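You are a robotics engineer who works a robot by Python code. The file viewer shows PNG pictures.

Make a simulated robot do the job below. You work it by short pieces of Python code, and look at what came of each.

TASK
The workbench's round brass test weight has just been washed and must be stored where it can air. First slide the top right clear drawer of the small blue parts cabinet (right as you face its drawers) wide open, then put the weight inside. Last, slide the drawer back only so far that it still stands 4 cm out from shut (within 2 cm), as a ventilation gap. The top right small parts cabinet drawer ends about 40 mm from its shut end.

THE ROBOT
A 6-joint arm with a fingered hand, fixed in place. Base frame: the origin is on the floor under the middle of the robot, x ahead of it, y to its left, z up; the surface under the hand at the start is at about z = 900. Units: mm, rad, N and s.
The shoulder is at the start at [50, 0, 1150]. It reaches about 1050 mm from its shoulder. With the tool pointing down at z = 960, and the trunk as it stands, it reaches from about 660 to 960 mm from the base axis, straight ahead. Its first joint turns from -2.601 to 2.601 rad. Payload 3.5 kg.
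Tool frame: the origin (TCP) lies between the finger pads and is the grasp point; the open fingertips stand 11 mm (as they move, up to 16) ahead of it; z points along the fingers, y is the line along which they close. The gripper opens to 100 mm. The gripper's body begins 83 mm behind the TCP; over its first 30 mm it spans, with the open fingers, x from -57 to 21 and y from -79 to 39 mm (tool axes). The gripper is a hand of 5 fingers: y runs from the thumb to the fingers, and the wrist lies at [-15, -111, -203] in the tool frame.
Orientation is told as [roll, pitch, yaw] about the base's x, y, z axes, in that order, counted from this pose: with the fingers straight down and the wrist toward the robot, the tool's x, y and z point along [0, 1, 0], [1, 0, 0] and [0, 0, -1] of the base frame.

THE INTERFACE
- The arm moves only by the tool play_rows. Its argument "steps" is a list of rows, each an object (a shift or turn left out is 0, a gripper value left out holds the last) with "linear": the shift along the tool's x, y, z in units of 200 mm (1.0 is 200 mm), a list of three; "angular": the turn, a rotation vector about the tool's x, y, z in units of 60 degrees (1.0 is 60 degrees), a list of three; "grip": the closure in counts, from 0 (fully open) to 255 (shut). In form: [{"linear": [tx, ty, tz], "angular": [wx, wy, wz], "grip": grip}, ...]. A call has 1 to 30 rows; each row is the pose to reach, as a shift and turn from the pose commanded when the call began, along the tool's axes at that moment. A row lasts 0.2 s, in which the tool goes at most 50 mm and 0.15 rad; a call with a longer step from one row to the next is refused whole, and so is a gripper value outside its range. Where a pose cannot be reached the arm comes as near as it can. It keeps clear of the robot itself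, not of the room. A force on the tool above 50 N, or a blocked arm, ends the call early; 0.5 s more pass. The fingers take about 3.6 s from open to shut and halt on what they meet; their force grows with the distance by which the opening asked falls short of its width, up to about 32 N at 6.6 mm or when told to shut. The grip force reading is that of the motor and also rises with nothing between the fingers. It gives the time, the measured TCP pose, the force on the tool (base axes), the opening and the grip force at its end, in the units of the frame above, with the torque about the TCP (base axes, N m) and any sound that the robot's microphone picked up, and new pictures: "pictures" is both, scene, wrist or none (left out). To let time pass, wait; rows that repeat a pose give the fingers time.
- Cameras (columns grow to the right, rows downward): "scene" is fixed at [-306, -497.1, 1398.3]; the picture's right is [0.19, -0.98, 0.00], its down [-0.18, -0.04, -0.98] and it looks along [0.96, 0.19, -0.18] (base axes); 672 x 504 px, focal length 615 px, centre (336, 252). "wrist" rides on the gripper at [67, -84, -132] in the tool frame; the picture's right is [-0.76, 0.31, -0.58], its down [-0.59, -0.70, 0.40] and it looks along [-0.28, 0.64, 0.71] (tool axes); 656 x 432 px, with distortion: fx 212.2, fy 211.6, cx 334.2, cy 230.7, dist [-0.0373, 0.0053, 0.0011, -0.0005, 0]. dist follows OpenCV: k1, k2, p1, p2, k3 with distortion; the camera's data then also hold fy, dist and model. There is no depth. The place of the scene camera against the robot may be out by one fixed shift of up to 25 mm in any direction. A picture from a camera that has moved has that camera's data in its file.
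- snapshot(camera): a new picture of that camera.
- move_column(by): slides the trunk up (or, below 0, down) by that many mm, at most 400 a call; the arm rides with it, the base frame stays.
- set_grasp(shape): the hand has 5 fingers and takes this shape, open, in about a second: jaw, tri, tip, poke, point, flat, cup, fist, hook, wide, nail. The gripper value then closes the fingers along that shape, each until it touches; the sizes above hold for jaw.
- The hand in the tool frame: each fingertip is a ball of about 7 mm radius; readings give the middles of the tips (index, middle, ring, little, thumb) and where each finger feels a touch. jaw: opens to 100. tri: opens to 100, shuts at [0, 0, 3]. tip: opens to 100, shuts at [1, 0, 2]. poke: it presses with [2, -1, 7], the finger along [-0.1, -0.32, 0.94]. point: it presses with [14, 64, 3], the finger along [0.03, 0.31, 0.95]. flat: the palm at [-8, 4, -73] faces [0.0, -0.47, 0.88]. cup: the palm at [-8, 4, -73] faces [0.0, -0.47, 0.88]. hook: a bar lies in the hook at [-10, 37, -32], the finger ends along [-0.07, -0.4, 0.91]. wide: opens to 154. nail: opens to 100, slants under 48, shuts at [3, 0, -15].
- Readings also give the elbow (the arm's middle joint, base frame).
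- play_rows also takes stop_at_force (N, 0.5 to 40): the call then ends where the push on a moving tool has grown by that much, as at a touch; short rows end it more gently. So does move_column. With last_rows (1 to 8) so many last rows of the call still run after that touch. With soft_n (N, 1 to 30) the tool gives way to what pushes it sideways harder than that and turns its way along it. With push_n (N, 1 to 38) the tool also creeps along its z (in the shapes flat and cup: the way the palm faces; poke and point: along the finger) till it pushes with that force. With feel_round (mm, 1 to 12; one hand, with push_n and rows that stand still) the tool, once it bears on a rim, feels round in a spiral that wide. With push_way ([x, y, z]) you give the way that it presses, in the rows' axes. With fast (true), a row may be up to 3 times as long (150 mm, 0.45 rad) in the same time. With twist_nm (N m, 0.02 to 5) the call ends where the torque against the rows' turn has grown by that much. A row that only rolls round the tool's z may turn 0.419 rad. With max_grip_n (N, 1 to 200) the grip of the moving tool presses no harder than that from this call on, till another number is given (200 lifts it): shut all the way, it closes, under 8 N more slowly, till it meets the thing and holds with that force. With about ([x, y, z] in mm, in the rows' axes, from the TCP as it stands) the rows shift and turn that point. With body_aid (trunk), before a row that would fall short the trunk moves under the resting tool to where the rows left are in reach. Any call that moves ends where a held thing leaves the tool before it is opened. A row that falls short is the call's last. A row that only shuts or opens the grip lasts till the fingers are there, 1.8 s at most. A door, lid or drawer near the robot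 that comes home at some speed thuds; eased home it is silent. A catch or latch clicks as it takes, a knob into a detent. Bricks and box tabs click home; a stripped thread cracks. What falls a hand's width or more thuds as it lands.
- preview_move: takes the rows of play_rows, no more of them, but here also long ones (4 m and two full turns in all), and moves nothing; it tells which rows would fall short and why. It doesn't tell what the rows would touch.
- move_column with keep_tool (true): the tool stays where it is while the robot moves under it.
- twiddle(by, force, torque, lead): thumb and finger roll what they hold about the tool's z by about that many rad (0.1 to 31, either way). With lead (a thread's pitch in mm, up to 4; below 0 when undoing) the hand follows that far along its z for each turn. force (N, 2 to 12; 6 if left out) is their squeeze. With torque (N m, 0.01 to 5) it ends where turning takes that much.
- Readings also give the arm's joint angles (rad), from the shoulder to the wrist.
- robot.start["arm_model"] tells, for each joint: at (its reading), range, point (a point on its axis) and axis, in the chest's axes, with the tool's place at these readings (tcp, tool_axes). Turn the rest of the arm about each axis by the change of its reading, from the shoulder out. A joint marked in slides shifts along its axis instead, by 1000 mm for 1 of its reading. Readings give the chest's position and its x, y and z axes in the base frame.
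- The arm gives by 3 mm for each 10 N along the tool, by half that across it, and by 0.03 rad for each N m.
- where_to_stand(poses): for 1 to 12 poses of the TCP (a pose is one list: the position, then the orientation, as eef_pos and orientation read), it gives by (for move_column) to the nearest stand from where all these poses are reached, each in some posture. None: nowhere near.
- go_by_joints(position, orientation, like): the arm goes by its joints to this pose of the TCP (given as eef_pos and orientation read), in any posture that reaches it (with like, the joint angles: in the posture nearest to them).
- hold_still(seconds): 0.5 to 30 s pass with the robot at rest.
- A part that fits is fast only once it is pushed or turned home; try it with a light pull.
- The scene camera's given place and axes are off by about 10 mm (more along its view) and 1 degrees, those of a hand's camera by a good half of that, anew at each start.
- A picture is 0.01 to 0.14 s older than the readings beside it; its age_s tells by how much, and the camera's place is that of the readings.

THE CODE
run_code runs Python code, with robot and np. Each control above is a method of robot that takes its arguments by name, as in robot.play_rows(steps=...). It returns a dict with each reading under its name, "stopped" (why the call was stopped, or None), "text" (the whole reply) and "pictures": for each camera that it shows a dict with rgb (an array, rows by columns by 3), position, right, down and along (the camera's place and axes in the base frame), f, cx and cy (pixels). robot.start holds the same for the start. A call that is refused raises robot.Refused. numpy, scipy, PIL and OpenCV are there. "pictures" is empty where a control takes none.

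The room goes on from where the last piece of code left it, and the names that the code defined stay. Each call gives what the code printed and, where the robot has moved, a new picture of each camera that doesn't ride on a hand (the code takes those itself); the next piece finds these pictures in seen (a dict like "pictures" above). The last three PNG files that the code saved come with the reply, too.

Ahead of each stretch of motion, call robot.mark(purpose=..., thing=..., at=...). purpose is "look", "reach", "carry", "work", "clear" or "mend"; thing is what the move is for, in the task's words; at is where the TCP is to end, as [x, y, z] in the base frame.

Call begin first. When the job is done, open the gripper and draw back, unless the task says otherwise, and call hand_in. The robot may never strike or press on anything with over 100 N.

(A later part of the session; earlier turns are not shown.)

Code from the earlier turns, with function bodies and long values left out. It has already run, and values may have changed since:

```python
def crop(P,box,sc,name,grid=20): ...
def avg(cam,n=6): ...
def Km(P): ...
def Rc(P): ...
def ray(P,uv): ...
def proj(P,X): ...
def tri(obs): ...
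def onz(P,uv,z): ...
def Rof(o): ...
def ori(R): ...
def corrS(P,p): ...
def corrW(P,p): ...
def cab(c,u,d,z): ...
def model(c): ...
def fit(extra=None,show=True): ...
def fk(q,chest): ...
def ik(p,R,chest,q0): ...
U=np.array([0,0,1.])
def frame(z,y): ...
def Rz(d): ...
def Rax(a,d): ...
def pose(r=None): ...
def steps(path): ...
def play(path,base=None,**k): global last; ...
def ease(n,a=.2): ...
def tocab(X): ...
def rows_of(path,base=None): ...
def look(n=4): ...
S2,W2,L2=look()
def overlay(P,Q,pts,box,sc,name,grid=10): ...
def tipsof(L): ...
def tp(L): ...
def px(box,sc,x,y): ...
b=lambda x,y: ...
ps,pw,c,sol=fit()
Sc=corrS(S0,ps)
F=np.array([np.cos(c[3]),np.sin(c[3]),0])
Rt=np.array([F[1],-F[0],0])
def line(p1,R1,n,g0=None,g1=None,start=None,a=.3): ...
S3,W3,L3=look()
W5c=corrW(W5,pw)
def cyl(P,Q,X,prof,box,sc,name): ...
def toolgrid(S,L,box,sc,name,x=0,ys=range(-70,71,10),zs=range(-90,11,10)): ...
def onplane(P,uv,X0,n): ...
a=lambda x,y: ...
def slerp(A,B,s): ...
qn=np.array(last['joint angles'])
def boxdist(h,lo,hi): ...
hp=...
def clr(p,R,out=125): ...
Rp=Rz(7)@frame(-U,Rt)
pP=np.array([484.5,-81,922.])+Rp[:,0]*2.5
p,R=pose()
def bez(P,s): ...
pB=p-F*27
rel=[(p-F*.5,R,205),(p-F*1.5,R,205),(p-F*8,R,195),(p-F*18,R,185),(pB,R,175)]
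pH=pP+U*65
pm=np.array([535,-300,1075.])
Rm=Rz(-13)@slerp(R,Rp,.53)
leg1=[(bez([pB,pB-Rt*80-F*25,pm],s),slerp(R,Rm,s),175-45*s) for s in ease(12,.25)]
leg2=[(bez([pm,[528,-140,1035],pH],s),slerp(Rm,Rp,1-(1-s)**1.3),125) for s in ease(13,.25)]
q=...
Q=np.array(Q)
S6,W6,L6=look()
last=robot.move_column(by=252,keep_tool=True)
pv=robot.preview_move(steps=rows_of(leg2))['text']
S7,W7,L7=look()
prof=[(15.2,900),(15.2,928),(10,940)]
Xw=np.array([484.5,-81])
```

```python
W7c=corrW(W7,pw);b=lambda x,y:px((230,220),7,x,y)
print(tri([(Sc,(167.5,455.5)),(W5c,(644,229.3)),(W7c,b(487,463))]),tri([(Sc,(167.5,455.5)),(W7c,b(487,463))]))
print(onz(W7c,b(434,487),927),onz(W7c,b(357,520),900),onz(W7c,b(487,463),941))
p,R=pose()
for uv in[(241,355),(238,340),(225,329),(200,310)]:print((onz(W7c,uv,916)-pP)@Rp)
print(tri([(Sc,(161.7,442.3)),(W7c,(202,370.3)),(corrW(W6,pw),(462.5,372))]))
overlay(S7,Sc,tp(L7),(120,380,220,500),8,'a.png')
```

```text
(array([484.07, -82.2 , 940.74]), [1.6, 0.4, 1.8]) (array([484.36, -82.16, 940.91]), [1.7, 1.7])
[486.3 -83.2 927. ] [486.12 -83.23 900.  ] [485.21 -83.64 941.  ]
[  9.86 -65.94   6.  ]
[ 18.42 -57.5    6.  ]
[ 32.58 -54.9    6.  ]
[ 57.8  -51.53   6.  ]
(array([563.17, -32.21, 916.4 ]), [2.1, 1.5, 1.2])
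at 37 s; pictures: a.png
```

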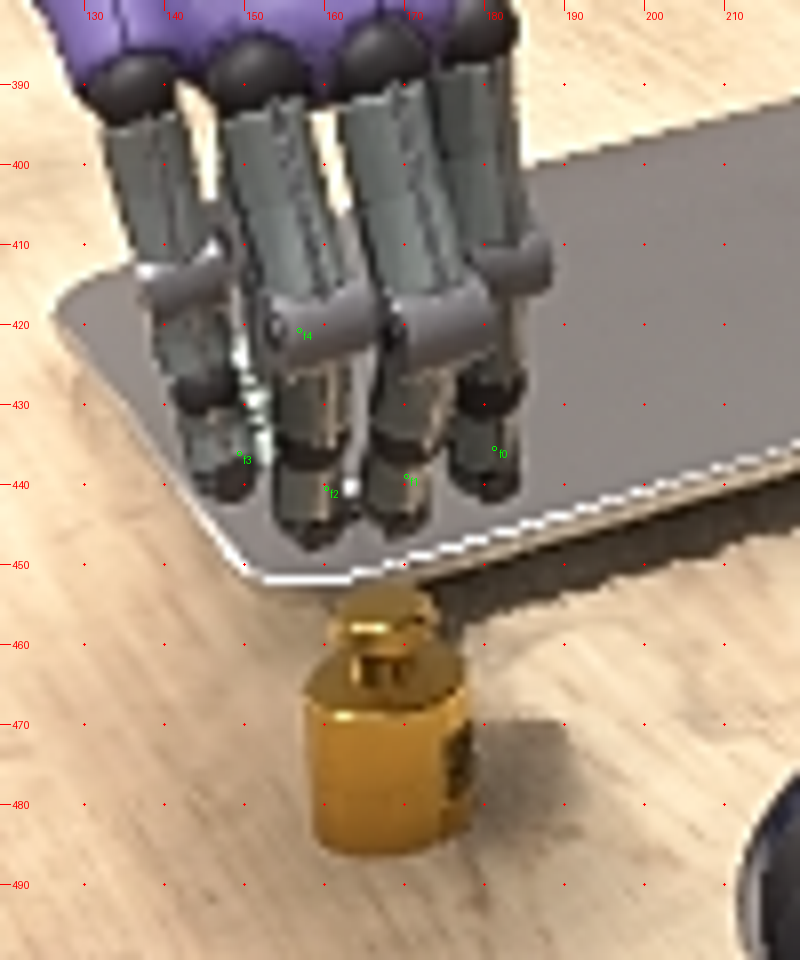

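```python
Xw=np.array([485.5,-83.2]);pP=np.r_[Xw,921.]+Rp[:,0]*2
robot.mark(purpose='reach',thing='round brass test weight',at=[float(v) for v in pP])
play(line(pP,Rp,7,125,138))
if not last['stopped'] and 'touch' not in last:
    last=robot.play_rows(steps=[{'grip':255}],max_grip_n=15);print(last['text'])
S8,W8,L8=look()
cyl(S8,Sc,Xw,prof,(120,400,220,504),8,'a.png');cyl(W8,corrW(W8,pw),Xw,prof,(250,210,390,350),7,'b.png')
```

```text
time_s: 38.9
eef_pos: [487.6, -84.7, 922.0]
orientation: [0.004, -0.007, -2.228]
contact_force: [-0.5, 0.6, -0.2]
moment: [0.01, 0.01, 0.03]
grip_width: 46.9
gripper_force: 0.1
shape: jaw
fingertips: [[6.3, 30.5, 4.0], [-10.6, 30.4, 2.8], [-28.5, 31.5, 0.3], [-43.5, 33.3, -12.2], [-0.6, -30.6, 2.6]]
joint angles: [-0.026, 1.408, 0.0, 0.021, -0.51, -1.822, 2.234]
elbow: [446.2, 12.8, 1142.3]
joints allow a turn about the tool's z of: [0.524, -0.175]
trunk travel left (down, up): [-701.0, 9.0]
chest position: [0.6, 0.3, 1205.5]
chest axes: [[1.0, 0.0, -0.0005], [0.0, 1.0, -0.0006], [0.0005, 0.0006, 1.0]]
time_s: 40.9
eef_pos: [487.6, -84.4, 921.7]
orientation: [0.004, -0.007, -2.228]
contact_force: [1.3, -0.1, -0.2]
mean force: [0.13, -0.08, 0.34]
moment: [-0.06, 0.0, 0.05]
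grip_width: 22.5
gripper_force: 10.4
shape: jaw
fingertips: [[5.8, 17.0, 2.9], [-12.4, 17.6, 4.4], [-27.7, 11.1, 0.4], [-42.7, 12.9, -10.5], [1.3, -21.6, 3.1]]
touch: [[4.4, 12.5, 3.5], [-9.0, 13.0, 4.1], -, -, [-0.4, -15.8, 2.8]]
joint angles: [-0.028, 1.407, 0.0, 0.021, -0.508, -1.822, 2.234]
elbow: [444.1, 12.9, 1141.6]
joints allow a turn about the tool's z of: [0.524, -0.175]
trunk travel left (down, up): [-701.0, 9.0]
chest position: [0.7, 0.3, 1205.5]
chest axes: [[1.0, 0.0, -0.0006], [0.0, 1.0, -0.0006], [0.0006, 0.0006, 1.0]]
at 41 s; pictures: scene, w.png, a.png, b.png
```

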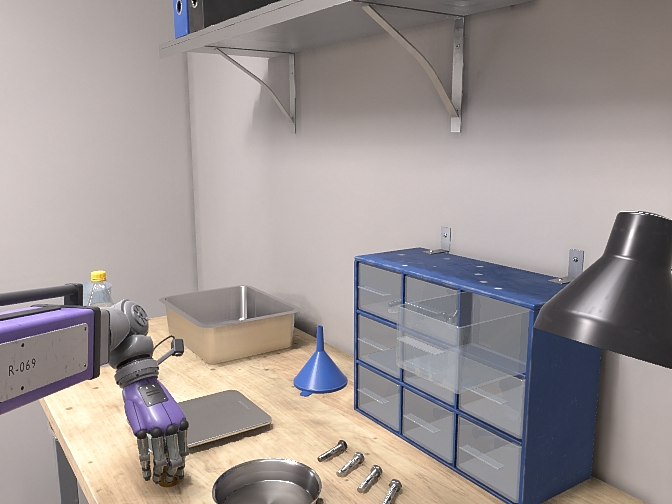

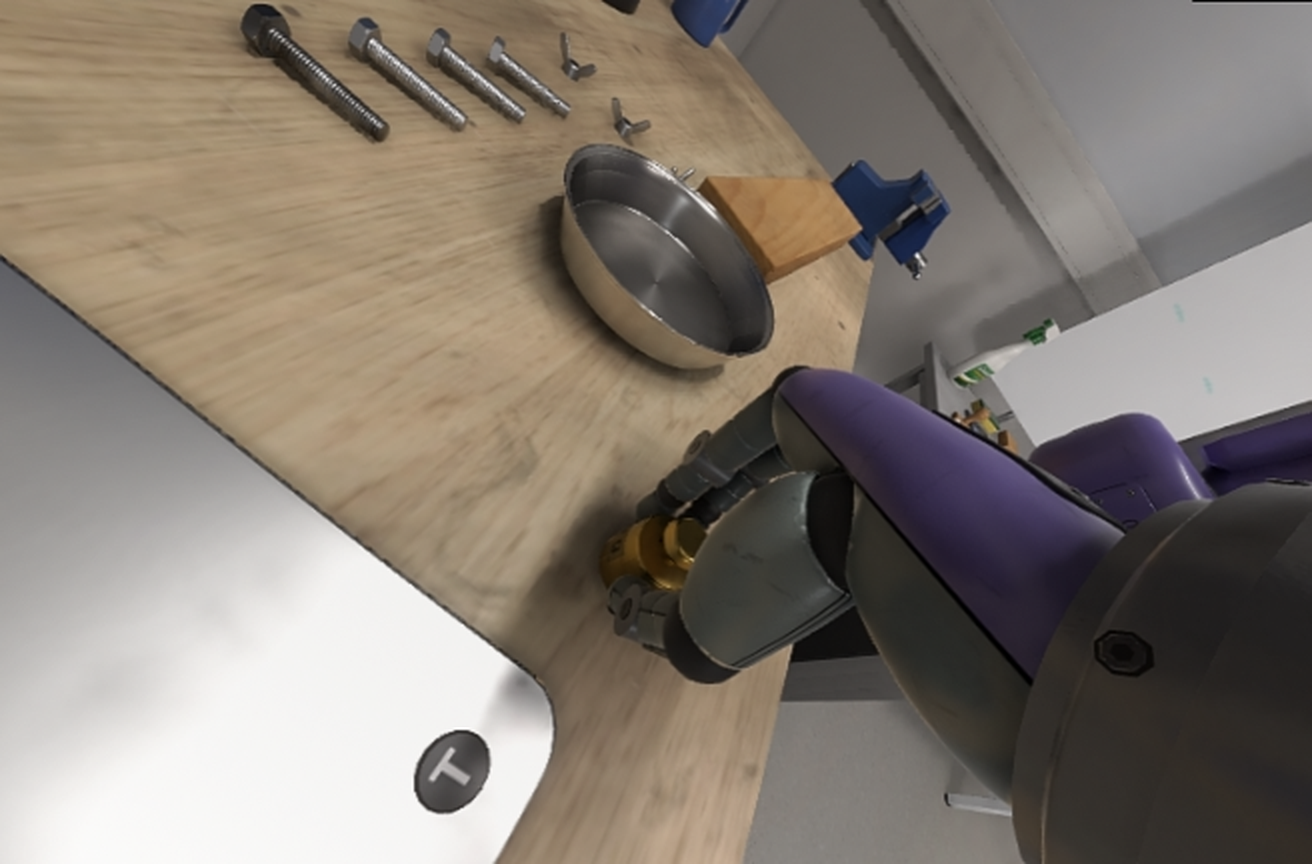

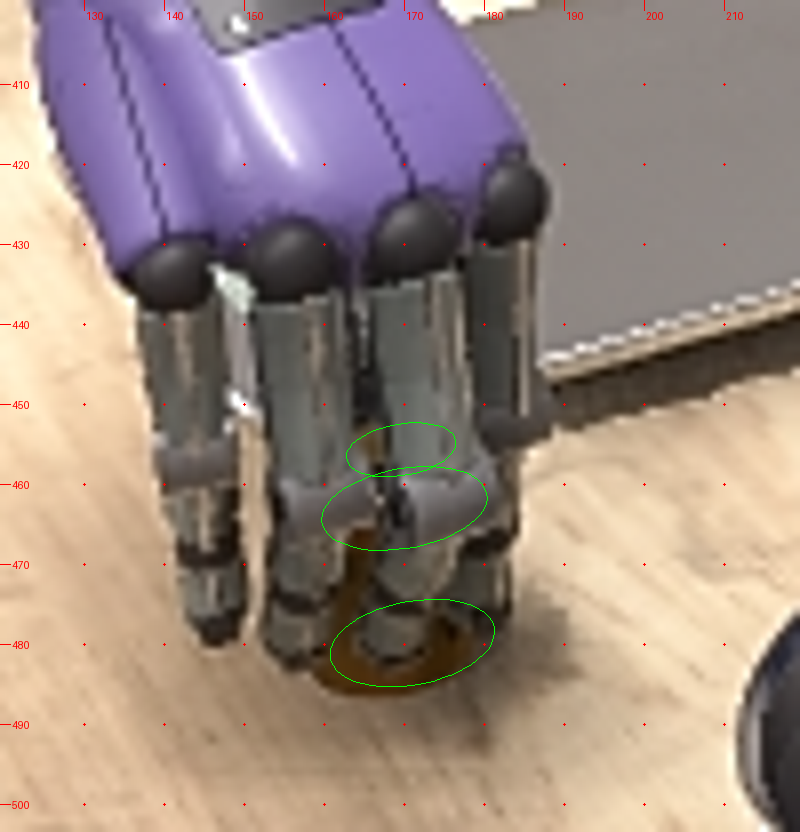

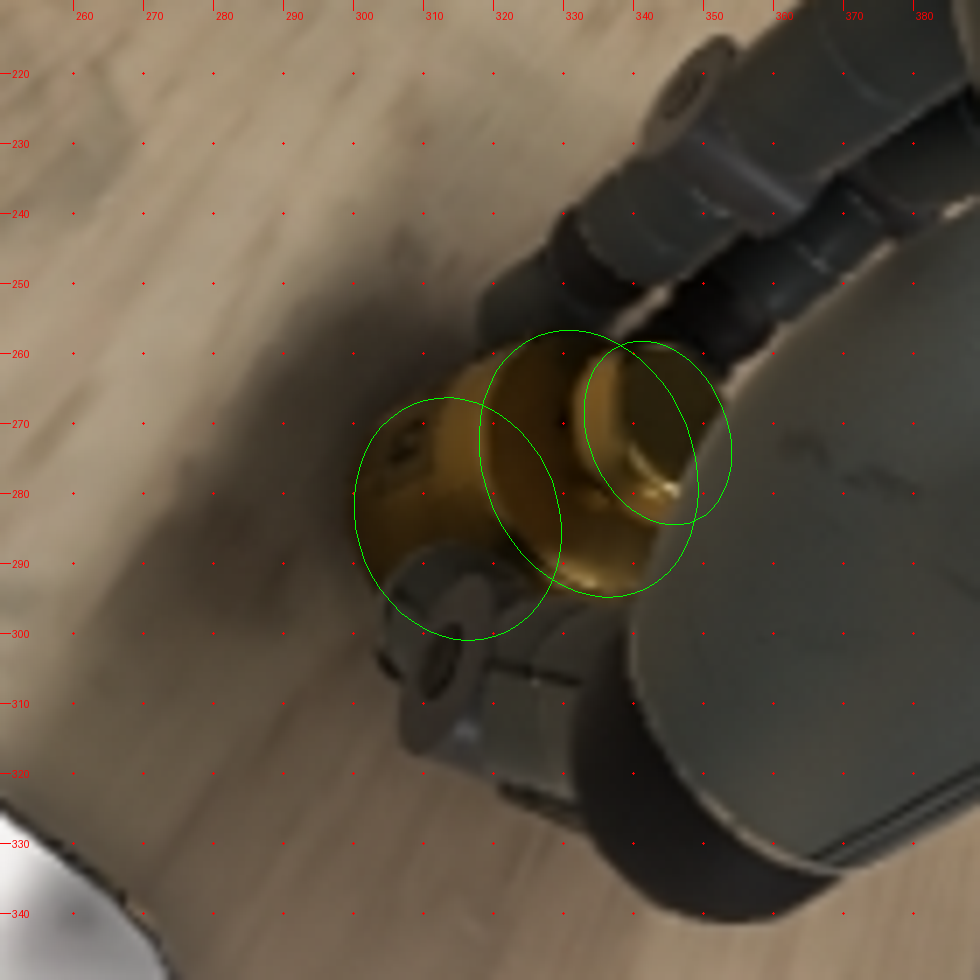

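```python
p,R=pose();Rd=lambda y:Rz(y)@frame(-U,Rt)
pO=cab(c,48,-66,1232-c[2])
carry=[];q=np.array(last['joint angles'])
for s in ease(24,.3):
    P=bez([p,p+U*110+np.array([10,-5,0]),cab(c,-110,-170,1270-c[2]),cab(c,10,-85,1275-c[2]),pO],s)
    t=np.clip((s-.12)/.78,0,1);yaw=7+63*t*t*(3-2*t)
    carry.append((P,Rd(yaw)));q=ik(P,Rd(yaw),1205.5,q);print(P,q,round(q[3]*1000),clr(P,Rd(yaw)),round(boxdist(tocab(P-U*22),[4-15,-143-15,3],[127,0,93])))
print(steps(carry),robot.preview_move(steps=rows_of(carry))['text'])
```

```text
[487.77 -84.5  923.53] [-0.03  1.41  0.    0.02 -0.5  -1.82  2.23] 21 (299, 297) 361
[488.34 -85.08 929.18] [-0.03  1.42  0.    0.02 -0.5  -1.83  2.23] 20 (297, 296) 358
[489.46 -86.86 939.05] [-0.02  1.44  0.    0.02 -0.51 -1.85  2.21] 20 (292, 294) 351
[491.36 -90.99 953.75] [-0.01  1.47  0.    0.02 -0.51 -1.87  2.19] 20 (283, 290) 340
[494.25 -98.9  973.84] [ 0.    1.51  0.    0.02 -0.53 -1.9   2.15] 21 (271, 282) 323
[ 498.31 -112.06  999.7 ] [ 0.03  1.56  0.    0.02 -0.55 -1.93  2.1 ] 24 (254, 269) 300
[ 503.55 -131.86 1031.26] [ 0.06  1.63  0.    0.03 -0.58 -1.94  2.  ] 28 (232, 253) 270
[ 509.51 -158.11 1066.38] [ 0.11  1.69  0.    0.03 -0.62 -1.94  1.87] 33 (205, 236) 235
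[ 515.28 -187.79 1100.5 ] [ 0.16  1.76  0.    0.04 -0.65 -1.91  1.71] 39 (176, 221) 201
[ 520.51 -219.84 1132.61] [ 0.22  1.82  0.    0.05 -0.67 -1.86  1.54] 45 (141, 205) 169
[ 524.94 -253.25 1161.85] [ 0.28  1.87  0.    0.05 -0.66 -1.8   1.36] 53 (104, 178) 137
[ 528.39 -287.1  1187.53] [ 0.35  1.92  0.    0.06 -0.64 -1.72  1.19] 61 (73, 153) 105
[ 530.72 -320.56 1209.12] [ 0.42  1.95  0.    0.07 -0.58 -1.64  1.02] 71 (57, 128) 75
[ 531.88 -352.86 1226.26] [ 0.49  1.98  0.    0.08 -0.52 -1.57  0.85] 82 (45, 109) 52
[ 531.87 -383.3  1238.74] [ 0.56  1.99  0.    0.09 -0.44 -1.51  0.7 ] 93 (49, 95) 40
[ 530.77 -411.28 1246.54] [ 0.62  2.    0.    0.1  -0.37 -1.46  0.57] 105 (53, 81) 36
[ 528.71 -436.25 1249.79] [ 0.68  2.    0.    0.12 -0.3  -1.42  0.46] 115 (56, 71) 38
[ 526.21 -455.84 1249.04] [ 0.71  1.99  0.    0.12 -0.26 -1.4   0.4 ] 123 (55, 62) 37
[ 523.77 -470.01 1245.94] [ 0.74  1.98  0.    0.13 -0.24 -1.38  0.37] 129 (52, 54) 34
[ 521.66 -479.84 1241.91] [ 0.75  1.97  0.    0.13 -0.23 -1.37  0.35] 132 (48, 48) 30
[ 520.01 -486.35 1237.96] [ 0.76  1.96  0.    0.13 -0.22 -1.36  0.35] 133 (44, 43) 26
[ 518.85 -490.38 1234.76] [ 0.77  1.96  0.    0.13 -0.22 -1.35  0.34] 134 (41, 39) 23
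[ 518.18 -492.54 1232.71] [ 0.77  1.95  0.    0.13 -0.22 -1.35  0.34] 134 (39, 37) 21
[ 517.96 -493.22 1232.  ] [ 0.77  1.95  0.    0.13 -0.22 -1.34  0.34] 134 (38, 36) 20
(np.float64(45.66627092576317), 0.12525665098904976) every row is in reach
fingertips at the last pose, as now bent (base frame): [[529.0, -508.0, 1226.0], [513.0, -515.0, 1226.0], [496.0, -517.0, 1230.0], [483.0, -525.0, 1241.0], [509.0, -475.0, 1227.0]]
at 41 s; pictures: scene
```

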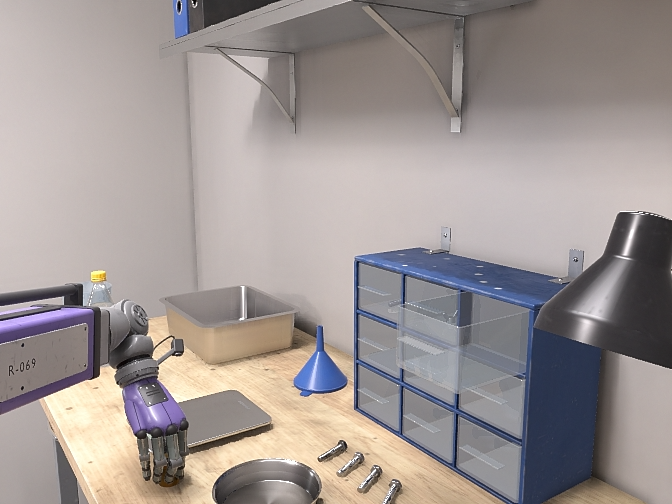

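```python
robot.mark(purpose='carry',thing='round brass test weight',at=[float(v) for v in cab(c,48,-66,1126-c[2])])
play(carry)
S9,W9,L9=look()
D={f'{n}':cab(c,u,d,z) for n,(u,d,z) in dict(FL=(5,-127,92.5),FR=(126,-127,92.5),BL=(5,0,92.5),BR=(126,0,92.5),fl=(5,-127,6),fr=(126,-127,6),bl=(5,0,6),br=(126,0,6)).items()}
overlay(S9,Sc,{**D,**tp(L9)},(370,210,550,400),6,'a.png',20);overlay(W9,corrW(W9,pw),{**D,**tp(L9)},(170,120,470,432),4,'b.png',20)
```

```text
time_s: 46.7
eef_pos: [516.9, -493.5, 1230.0]
orientation: [0.002, 0.006, -1.135]
contact_force: [0.0, 0.2, -2.6]
moment: [0.04, 0.0, 0.03]
grip_width: 17.4
gripper_force: 15.3
shape: jaw
fingertips: [[5.3, 15.1, 4.2], [-12.7, 15.7, 4.4], [-27.2, 9.3, -0.6], [-43.0, 11.4, -11.5], [0.1, -22.5, 3.2]]
touch: [[3.7, 11.2, 4.2], [-10.1, 12.4, 4.0], -, -, [-1.2, -16.8, 3.0]]
joint angles: [0.778, 1.953, 0.0, 0.133, -0.215, -1.346, 0.34]
elbow: [387.5, -334.0, 1397.1]
joints allow a turn about the tool's z of: [1.396, -1.222]
trunk travel left (down, up): [-701.0, 9.0]
chest position: [-0.4, -0.6, 1205.8]
chest axes: [[1.0, 0.0, -0.0005], [0.0, 1.0, 0.0004], [0.0005, -0.0004, 1.0]]
at 47 s; pictures: scene, w.png, a.png, b.png
```

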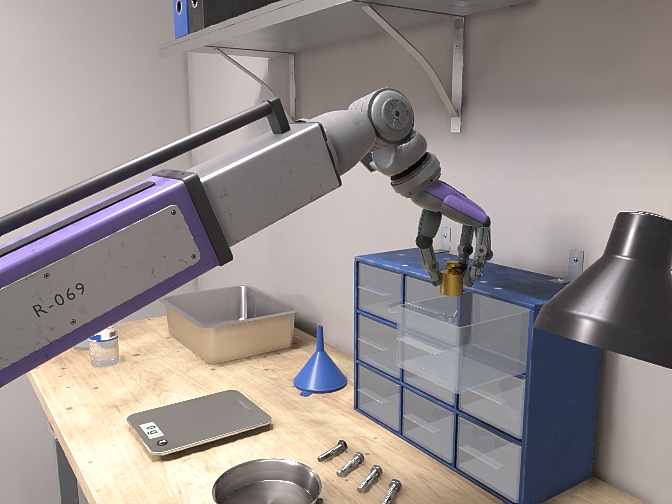

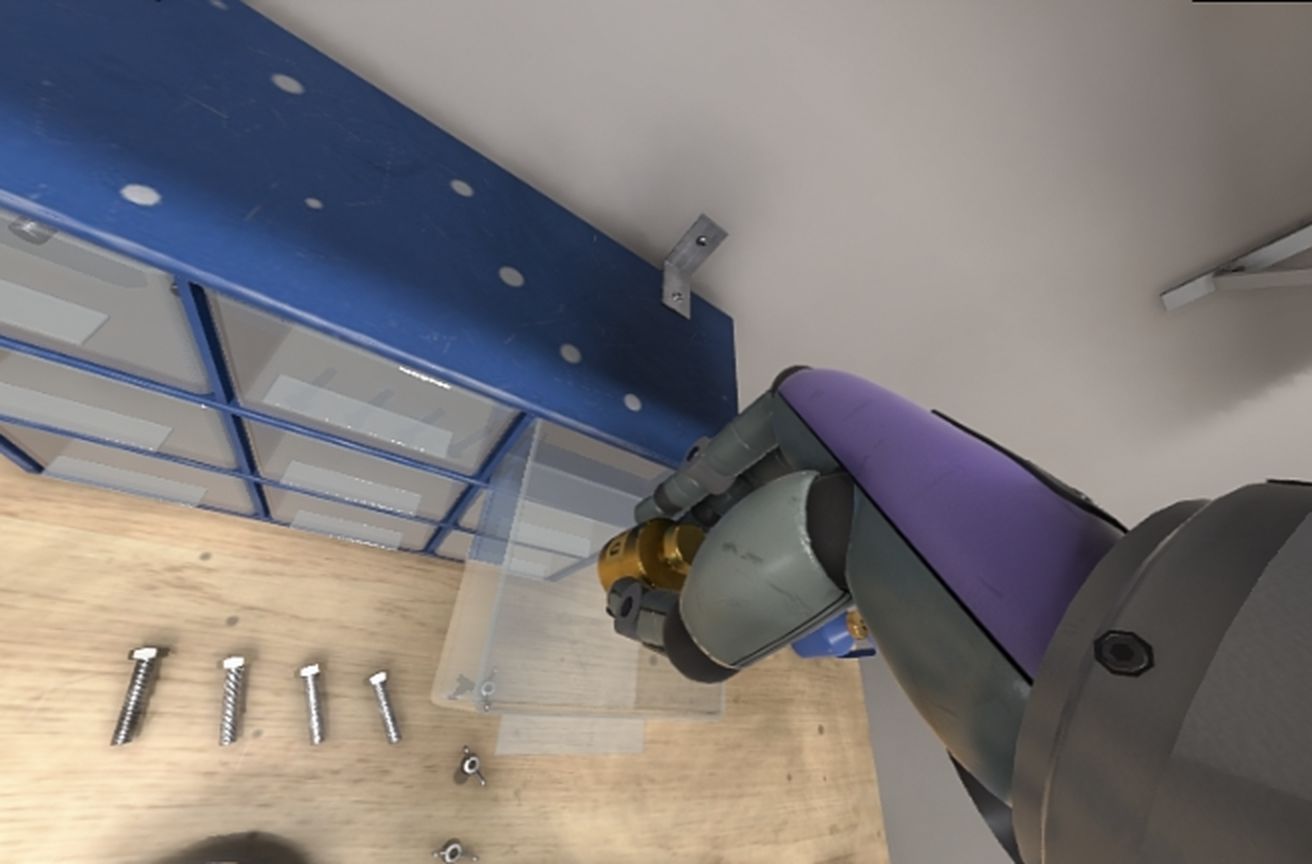

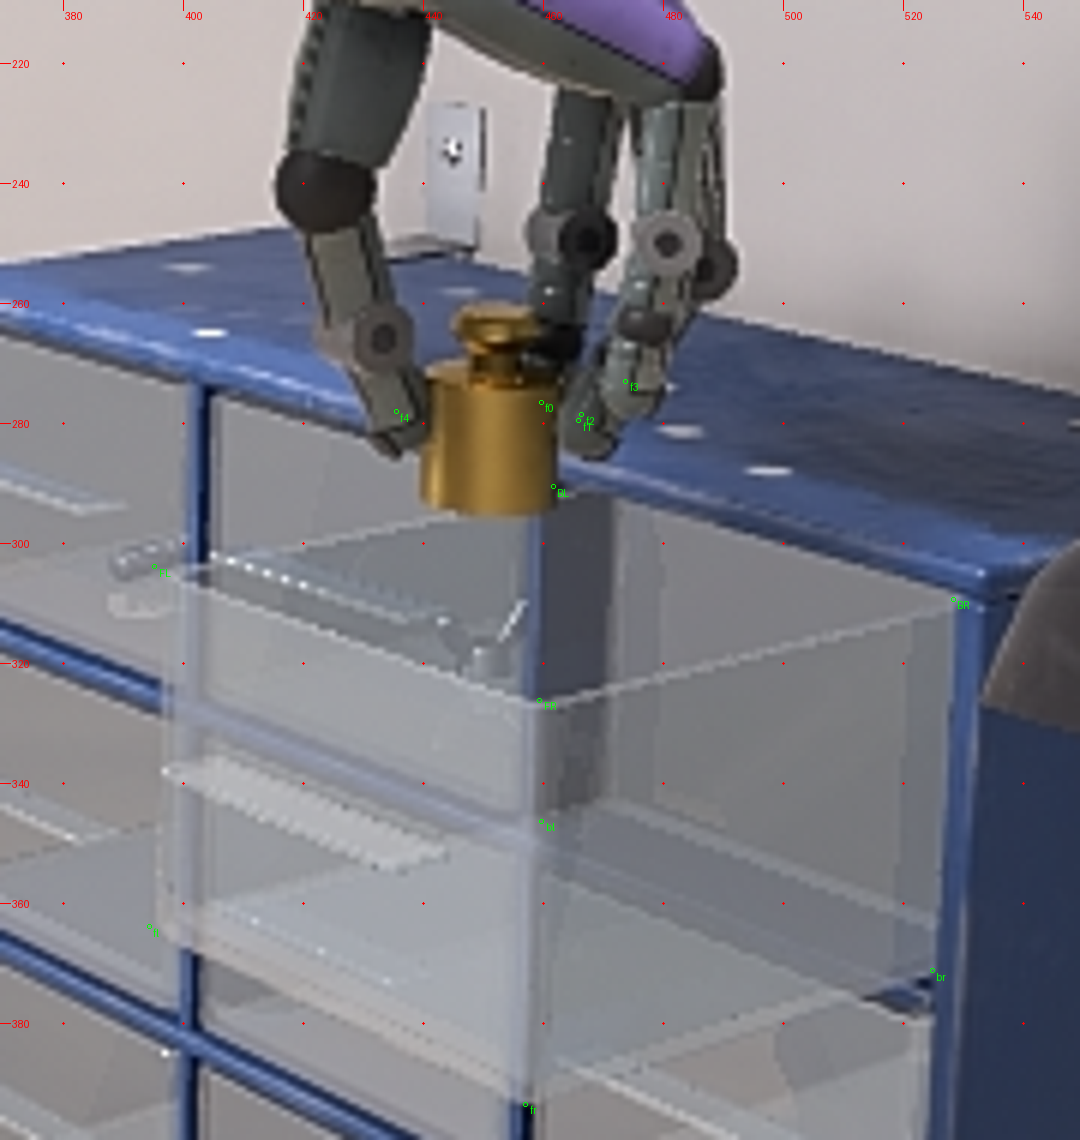

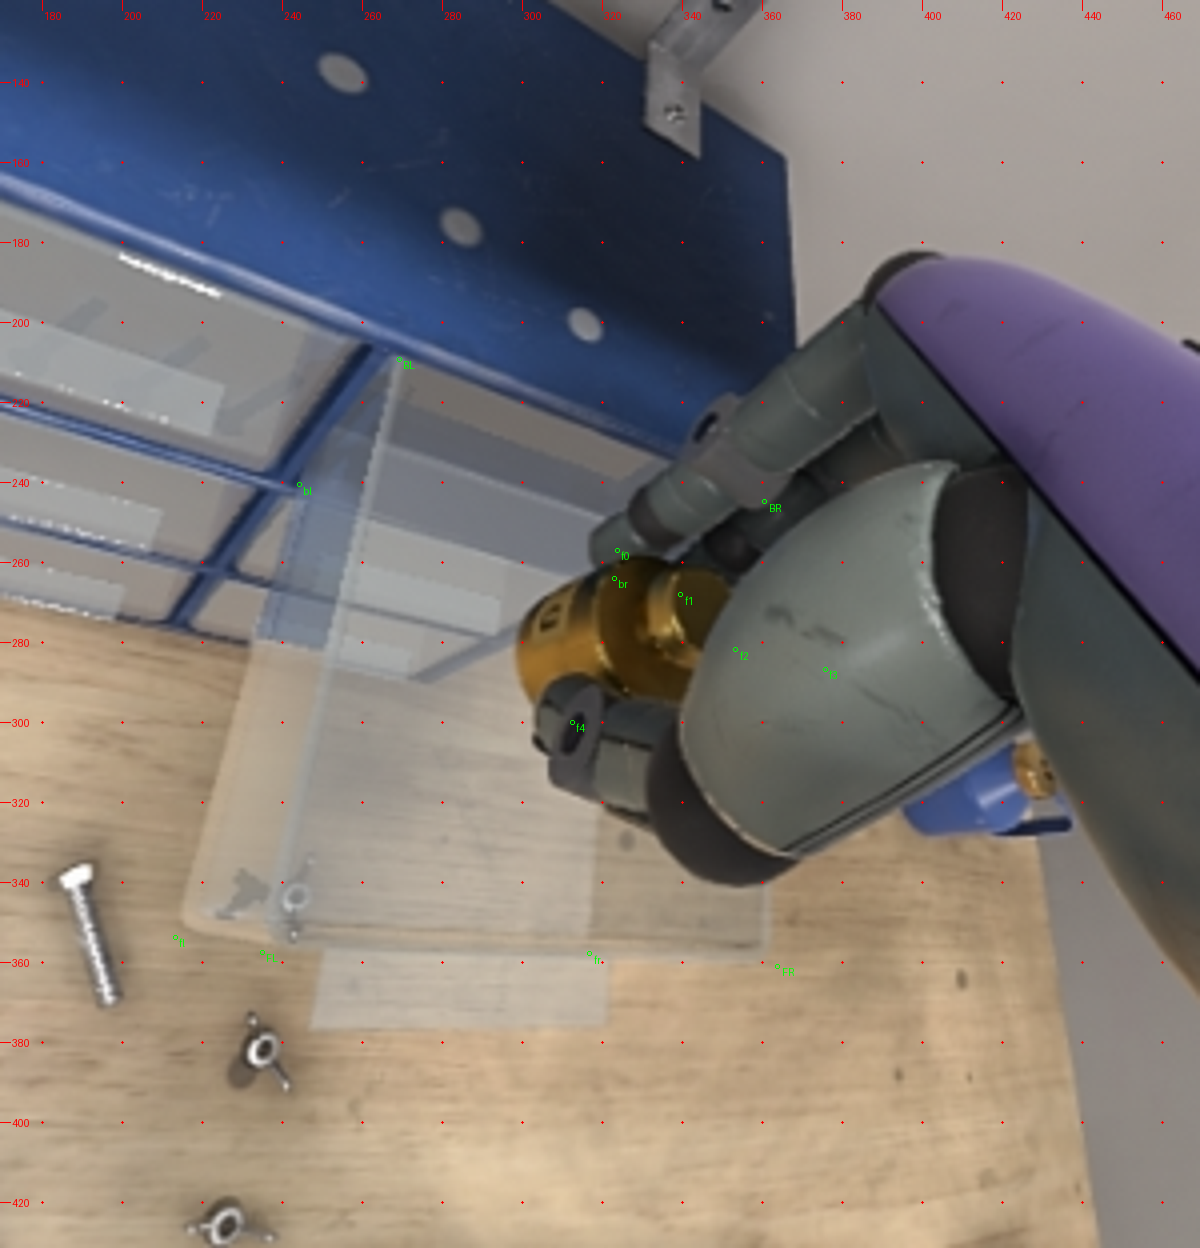

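```python
def intool(P,L):
    p,R=pose(L);Q=dict(P);Q['position']=R.T@(P['position']-p)
    for k in('right','down','along'):Q[k]=R.T@P[k]
    return Q
T8,T9,T3,T7,T2=[intool(Sc,L) for L in(L8,L9,L3,L7,L2)]
a8=lambda x,y:tuple(np.array(px((120,400),8,x,y))+[1.5,-2]);a9=lambda x,y:px((370,210),6,x,y);a3=lambda x,y:px((415,280),9,x,y)
a7=lambda x,y:tuple(np.array(px((120,380),8,x,y))+[1.5,-2]);a2=lambda x,y:px((380,285),9,x,y)
p,R=pose()
for k,o in {'littlePIPend':[(T8,a8(160,462)),(T9,a9(667,243))],'ringPIPend':[(T8,a8(283,512)),(T9,a9(706,268))],'littleMCP':[(T8,a8(175,268)),(T9,a9(688,68))],'thumbMCP':[(T3,a3(480,255)),(T9,a9(325,187))],
 'midPIPend(open)':[(T7,a7(482,315)),(T2,a2(425,845))],'idxMCP':[(T8,a8(512,200)),(T3,a3(378,755))]}.items():
    X,e=tri(o);print(k,X,e,tocab(p+R@X))
print(tocab(p))
b=lambda x,y:px((170,120),4,x,y);W9c=corrW(W9,pw)
for k,o in {'FL':[(Sc,a9(168,574)),(W9c,b(270,946))],'FR':[(Sc,a9(532,705)),(W9c,b(768,960))],'fl':[(Sc,a9(160,935)),(W9c,b(184,926))],'tabR':[(Sc,a9(395,869)),(W9c,b(606,1028))],'tabL':[(Sc,a9(162,771)),(W9c,b(312,1028))]}.items():
    X,e=tri(o);print(k,tocab(X),e)
```

```text
littlePIPend [-52.25  14.67 -43.33] [0.2, 0.2] [103.22 -70.62 176.55]
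ringPIPend [-37.43  31.7  -34.66] [0.5, 0.5] [ 95.16 -49.56 167.81]
littleMCP [-48.74  19.07 -80.48] [0.9, 0.9] [101.6  -65.1  213.69]
thumbMCP [  2.8  -39.67 -48.2 ] [0.4, 0.4] [  32.8  -102.57  181.86]
midPIPend(open) [ -1.93  50.13 -34.64] [0.5, 0.5] [ 68.22 -20.   167.75]
idxMCP [ 11.85  28.9  -77.89] [0.1, 0.1] [ 48.12 -34.95 211.16]
[ 48.95 -66.55 133.42]
FL [   6.91 -125.51   90.92] [0.7, 0.7]
FR [ 123.74 -126.1    90.95] [0.5, 0.5]
fl [   6.47 -124.69    4.01] [0.2, 0.2]
tabR [ 102.67 -142.76   53.11] [0.3, 0.3]
tabL [  27.94 -142.29   53.29] [0.6, 0.6]
at 47 s; pictures: none, as the robot has not moved
```

```python
Rq=Rd(70);pD=cab(c,50,-64,1131-c[2])
p,R=pose()
path=[]
for s in np.linspace(0,1,21)[1:]:
    P=p+(pD-p)*s;P[:2]=p[:2]+(pD-p)[:2]*min(1,s*3);path.append((P,slerp(R,Rq,min(1,s*3))))
path+=[(pD-U*k,Rq) for k in np.arange(1.2,11,1.2)]
play(path,base=carry[-1],stop_at_force=2.5)
print(tocab(pose()[0]))
S10,W10,L10=look()
overlay(S10,Sc,{**D,**tp(L10)},(370,240,550,410),6,'a.png',20)
```

```text
time_s: 52.0
eef_pos: [516.7, -495.7, 1128.1]
orientation: [0.002, 0.006, -1.135]
contact_force: [1.3, -1.2, -0.4]
moment: [-0.01, 0.0, 0.0]
grip_width: 17.6
gripper_force: 15.3
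shape: jaw
fingertips: [[5.3, 15.1, 4.2], [-9.7, 15.6, 4.0], [-27.2, 9.3, -0.6], [-43.0, 11.4, -11.5], [-0.1, -21.5, 2.8]]
touch: [[4.7, 11.1, 3.3], [-10.4, 12.6, 4.0], -, -, [-1.2, -17.0, 2.9]]
joint angles: [0.782, 1.789, 0.0, 0.106, -0.223, -1.187, 0.375]
elbow: [389.0, -330.9, 1309.2]
joints allow a turn about the tool's z of: [1.571, -1.396]
trunk travel left (down, up): [-701.0, 9.0]
chest position: [-0.5, -0.6, 1205.8]
chest axes: [[1.0, -0.0001, -0.0004], [0.0001, 1.0, 0.0004], [0.0004, -0.0004, 1.0]]
stopped in row 23: the force on the tool changed by as much as was asked; the commanded pose now lies on the row's line, as far along as the tool got
[ 50.65 -65.14  31.52]
at 52 s; pictures: scene, w.png, a.png
```

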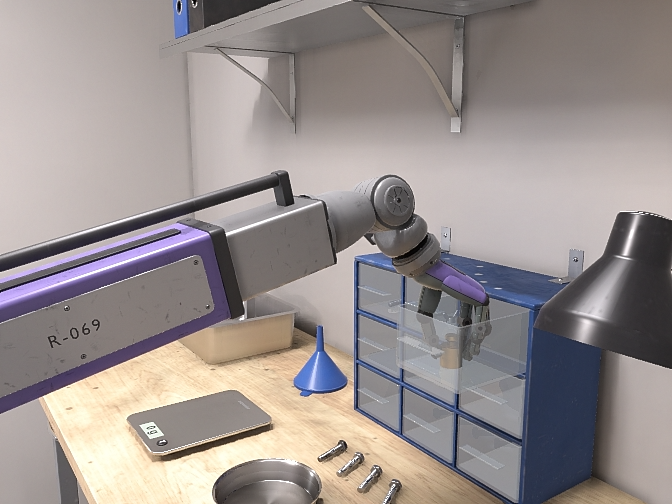

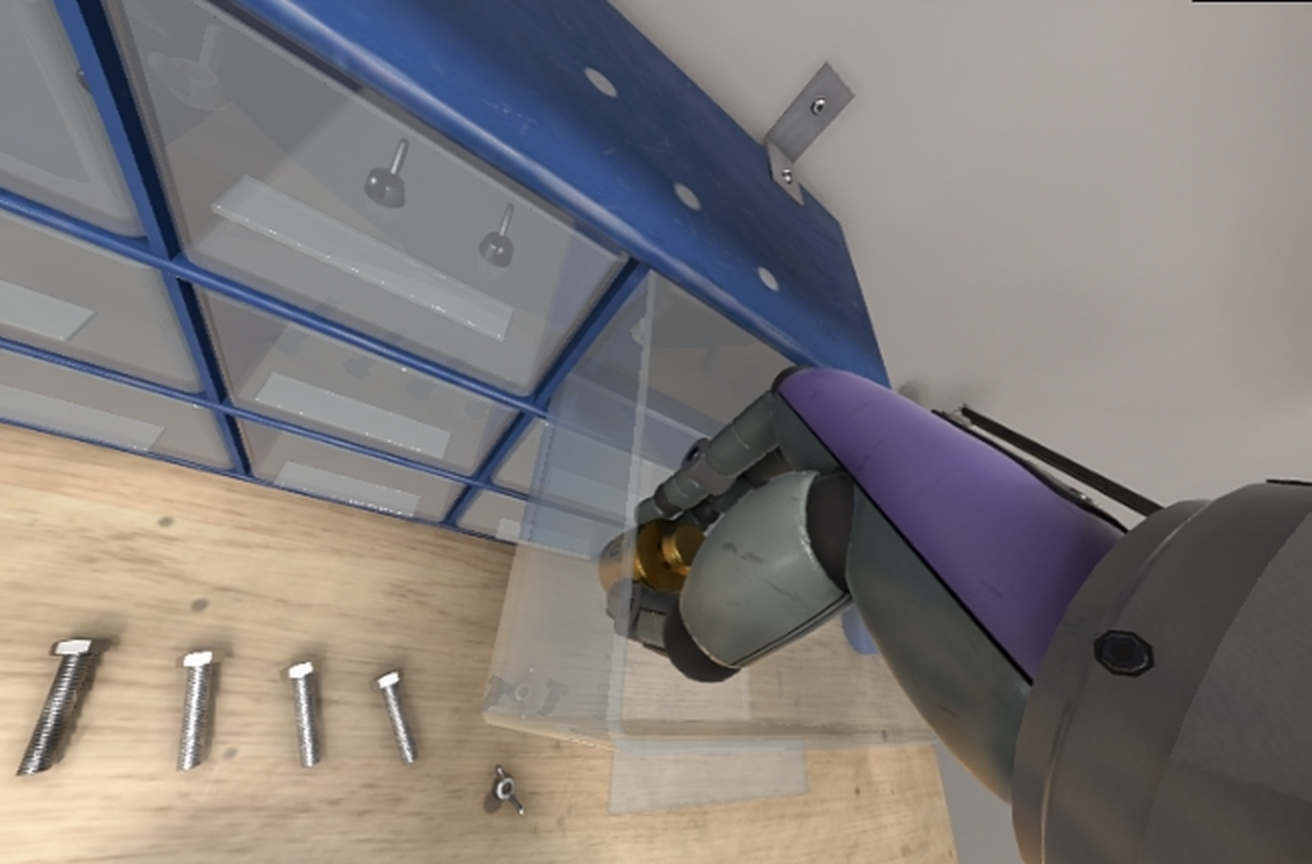

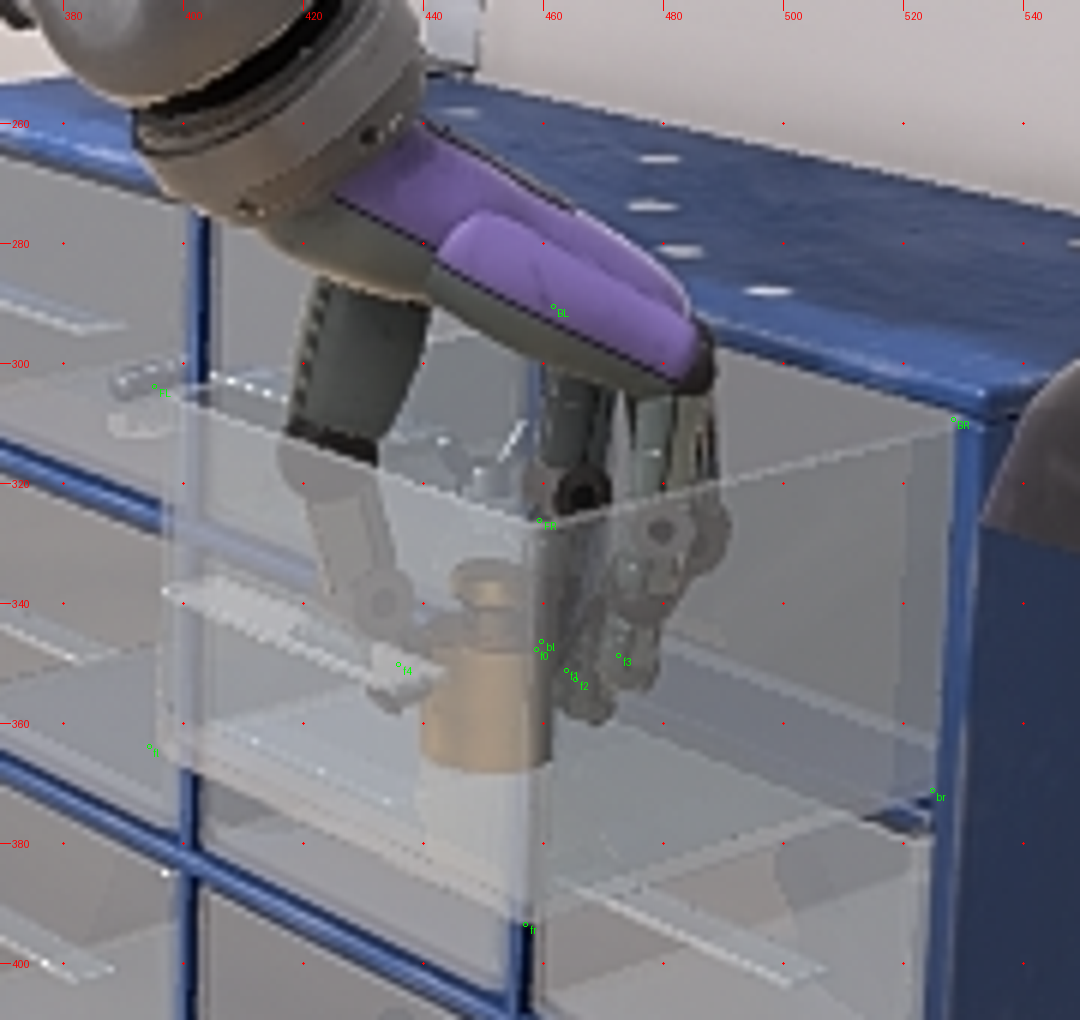

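```python
p,R=pose()
Rpush=Rax(Rt,15)@Rd(3);print(Rpush.T@F)
pUp=np.r_[p[:2],1208.]-R[:,1]*1.0
pPre=cab(c,44,-158,1174-c[2])
up=[(p-R[:,1]*1.0+U*k,R,163) for k in(3,10,22,38,55,70,pUp[2]-p[2])]
arc=[(bez([pUp,pUp+U*35,cab(c,45,-175,1262-c[2]),cab(c,44,-172,1190-c[2]),pPre],s),slerp(R,Rpush,s),163) for s in ease(12,.2)]
q=np.array(last['joint angles'])
for it in arc:
    q=ik(it[0],it[1],1205.8,q);h=tocab(it[0]+hp@it[1].T);print(tocab(it[0]),q,round(boxdist(h,[4,-126,3],[127,0,92])),round(boxdist(h,[28,-143,52],[103,-126,55])))
print(steps(up+arc));pv=robot.preview_move(steps=rows_of(up+arc))['text'];print(pv)
robot.mark(purpose='clear',thing='round brass test weight',at=[float(v) for v in pUp])
last=robot.play_rows(steps=[{'grip':163}]);print(last['text'])
if 'touch' not in last and not last['stopped']:
    play(up)
S11,W11,L11=look()
overlay(S11,Sc,{**D,**tp(L11)},(370,240,550,410),6,'a.png',20)
```

```text
[0.96 0.05 0.26]
[ 50.29 -66.37 114.4 ] [ 0.78  1.92  0.    0.13 -0.23 -1.32  0.37] 18 65
[ 50.09 -70.39 122.6 ] [ 0.76  1.93  0.    0.12 -0.27 -1.34  0.46] 27 70
[ 49.4  -83.98 132.77] [ 0.74  1.95  0.    0.11 -0.34 -1.37  0.59] 37 76
[  48.44 -102.35  138.3 ] [ 0.72  1.97  0.    0.1  -0.4  -1.42  0.73] 42 79
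[  47.38 -121.72  138.63] [ 0.7   1.98  0.    0.08 -0.46 -1.46  0.86] 43 80
[  46.34 -139.15  133.8 ] [ 0.68  1.98  0.    0.07 -0.52 -1.5   0.99] 38 75
[  45.45 -152.61  124.46] [ 0.65  1.97  0.    0.06 -0.57 -1.54  1.13] 31 65
[  44.75 -160.95  111.88] [ 0.63  1.94  0.    0.05 -0.62 -1.57  1.26] 25 54
[  44.29 -163.91   97.92] [ 0.62  1.91  0.    0.05 -0.65 -1.61  1.4 ] 24 42
[  44.05 -162.1    85.07] [ 0.61  1.88  0.    0.06 -0.68 -1.64  1.54] 25 29
[  44.   -159.17   78.95] [ 0.6   1.87  0.    0.06 -0.69 -1.66  1.62] 24 23
[  44.   -158.     77.42] [ 0.6   1.86  0.    0.07 -0.69 -1.67  1.65] 24 22
(np.float64(19.396672054822517), 0.1232882529654699)
every row is in reach
fingertips at the last pose, as now bent (base frame): [[450.0, -443.0, 1172.0], [437.0, -433.0, 1167.0], [430.0, -416.0, 1167.0], [415.0, -406.0, 1173.0], [471.0, -411.0, 1171.0]]
time_s: 53.4
eef_pos: [516.4, -495.7, 1127.6]
orientation: [0.002, 0.006, -1.135]
contact_force: [-0.5, 1.3, -0.2]
mean force: [0.21, 0.05, 0.09]
moment: [-0.02, -0.01, -0.03]
grip_width: 34.9
gripper_force: 0.1
shape: jaw
fingertips: [[6.5, 24.9, 4.1], [-11.0, 25.3, 3.8], [-28.3, 26.0, 1.4], [-43.1, 27.8, -11.5], [-0.6, -27.0, 2.9]]
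joint angles: [0.782, 1.787, 0.0, 0.106, -0.223, -1.185, 0.375]
elbow: [388.0, -337.1, 1309.5]
joints allow a turn about the tool's z of: [1.571, -1.396]
trunk travel left (down, up): [-701.0, 9.0]
chest position: [-0.5, -0.5, 1205.8]
chest axes: [[1.0, 0.0, -0.0004], [0.0, 1.0, 0.0004], [0.0004, -0.0004, 1.0]]
time_s: 55.1
eef_pos: [516.5, -495.2, 1211.5]
orientation: [0.002, 0.006, -1.135]
contact_force: [1.0, -0.4, -1.0]
moment: [0.04, 0.0, 0.03]
grip_width: 35.0
gripper_force: 0.1
shape: jaw
fingertips: [[6.5, 24.9, 4.1], [-11.0, 25.3, 3.8], [-28.3, 26.0, 1.4], [-42.5, 28.7, -11.5], [-0.6, -27.0, 2.9]]
joint angles: [0.778, 1.922, 0.0, 0.127, -0.216, -1.316, 0.346]
elbow: [389.4, -337.5, 1379.4]
joints allow a turn about the tool's z of: [1.396, -1.222]
trunk travel left (down, up): [-701.0, 9.0]
chest position: [-0.5, -0.5, 1205.8]
chest axes: [[1.0, 0.0, -0.0004], [0.0, 1.0, 0.0003], [0.0004, -0.0003, 1.0]]
at 55 s; pictures: scene, w.png, a.png
```

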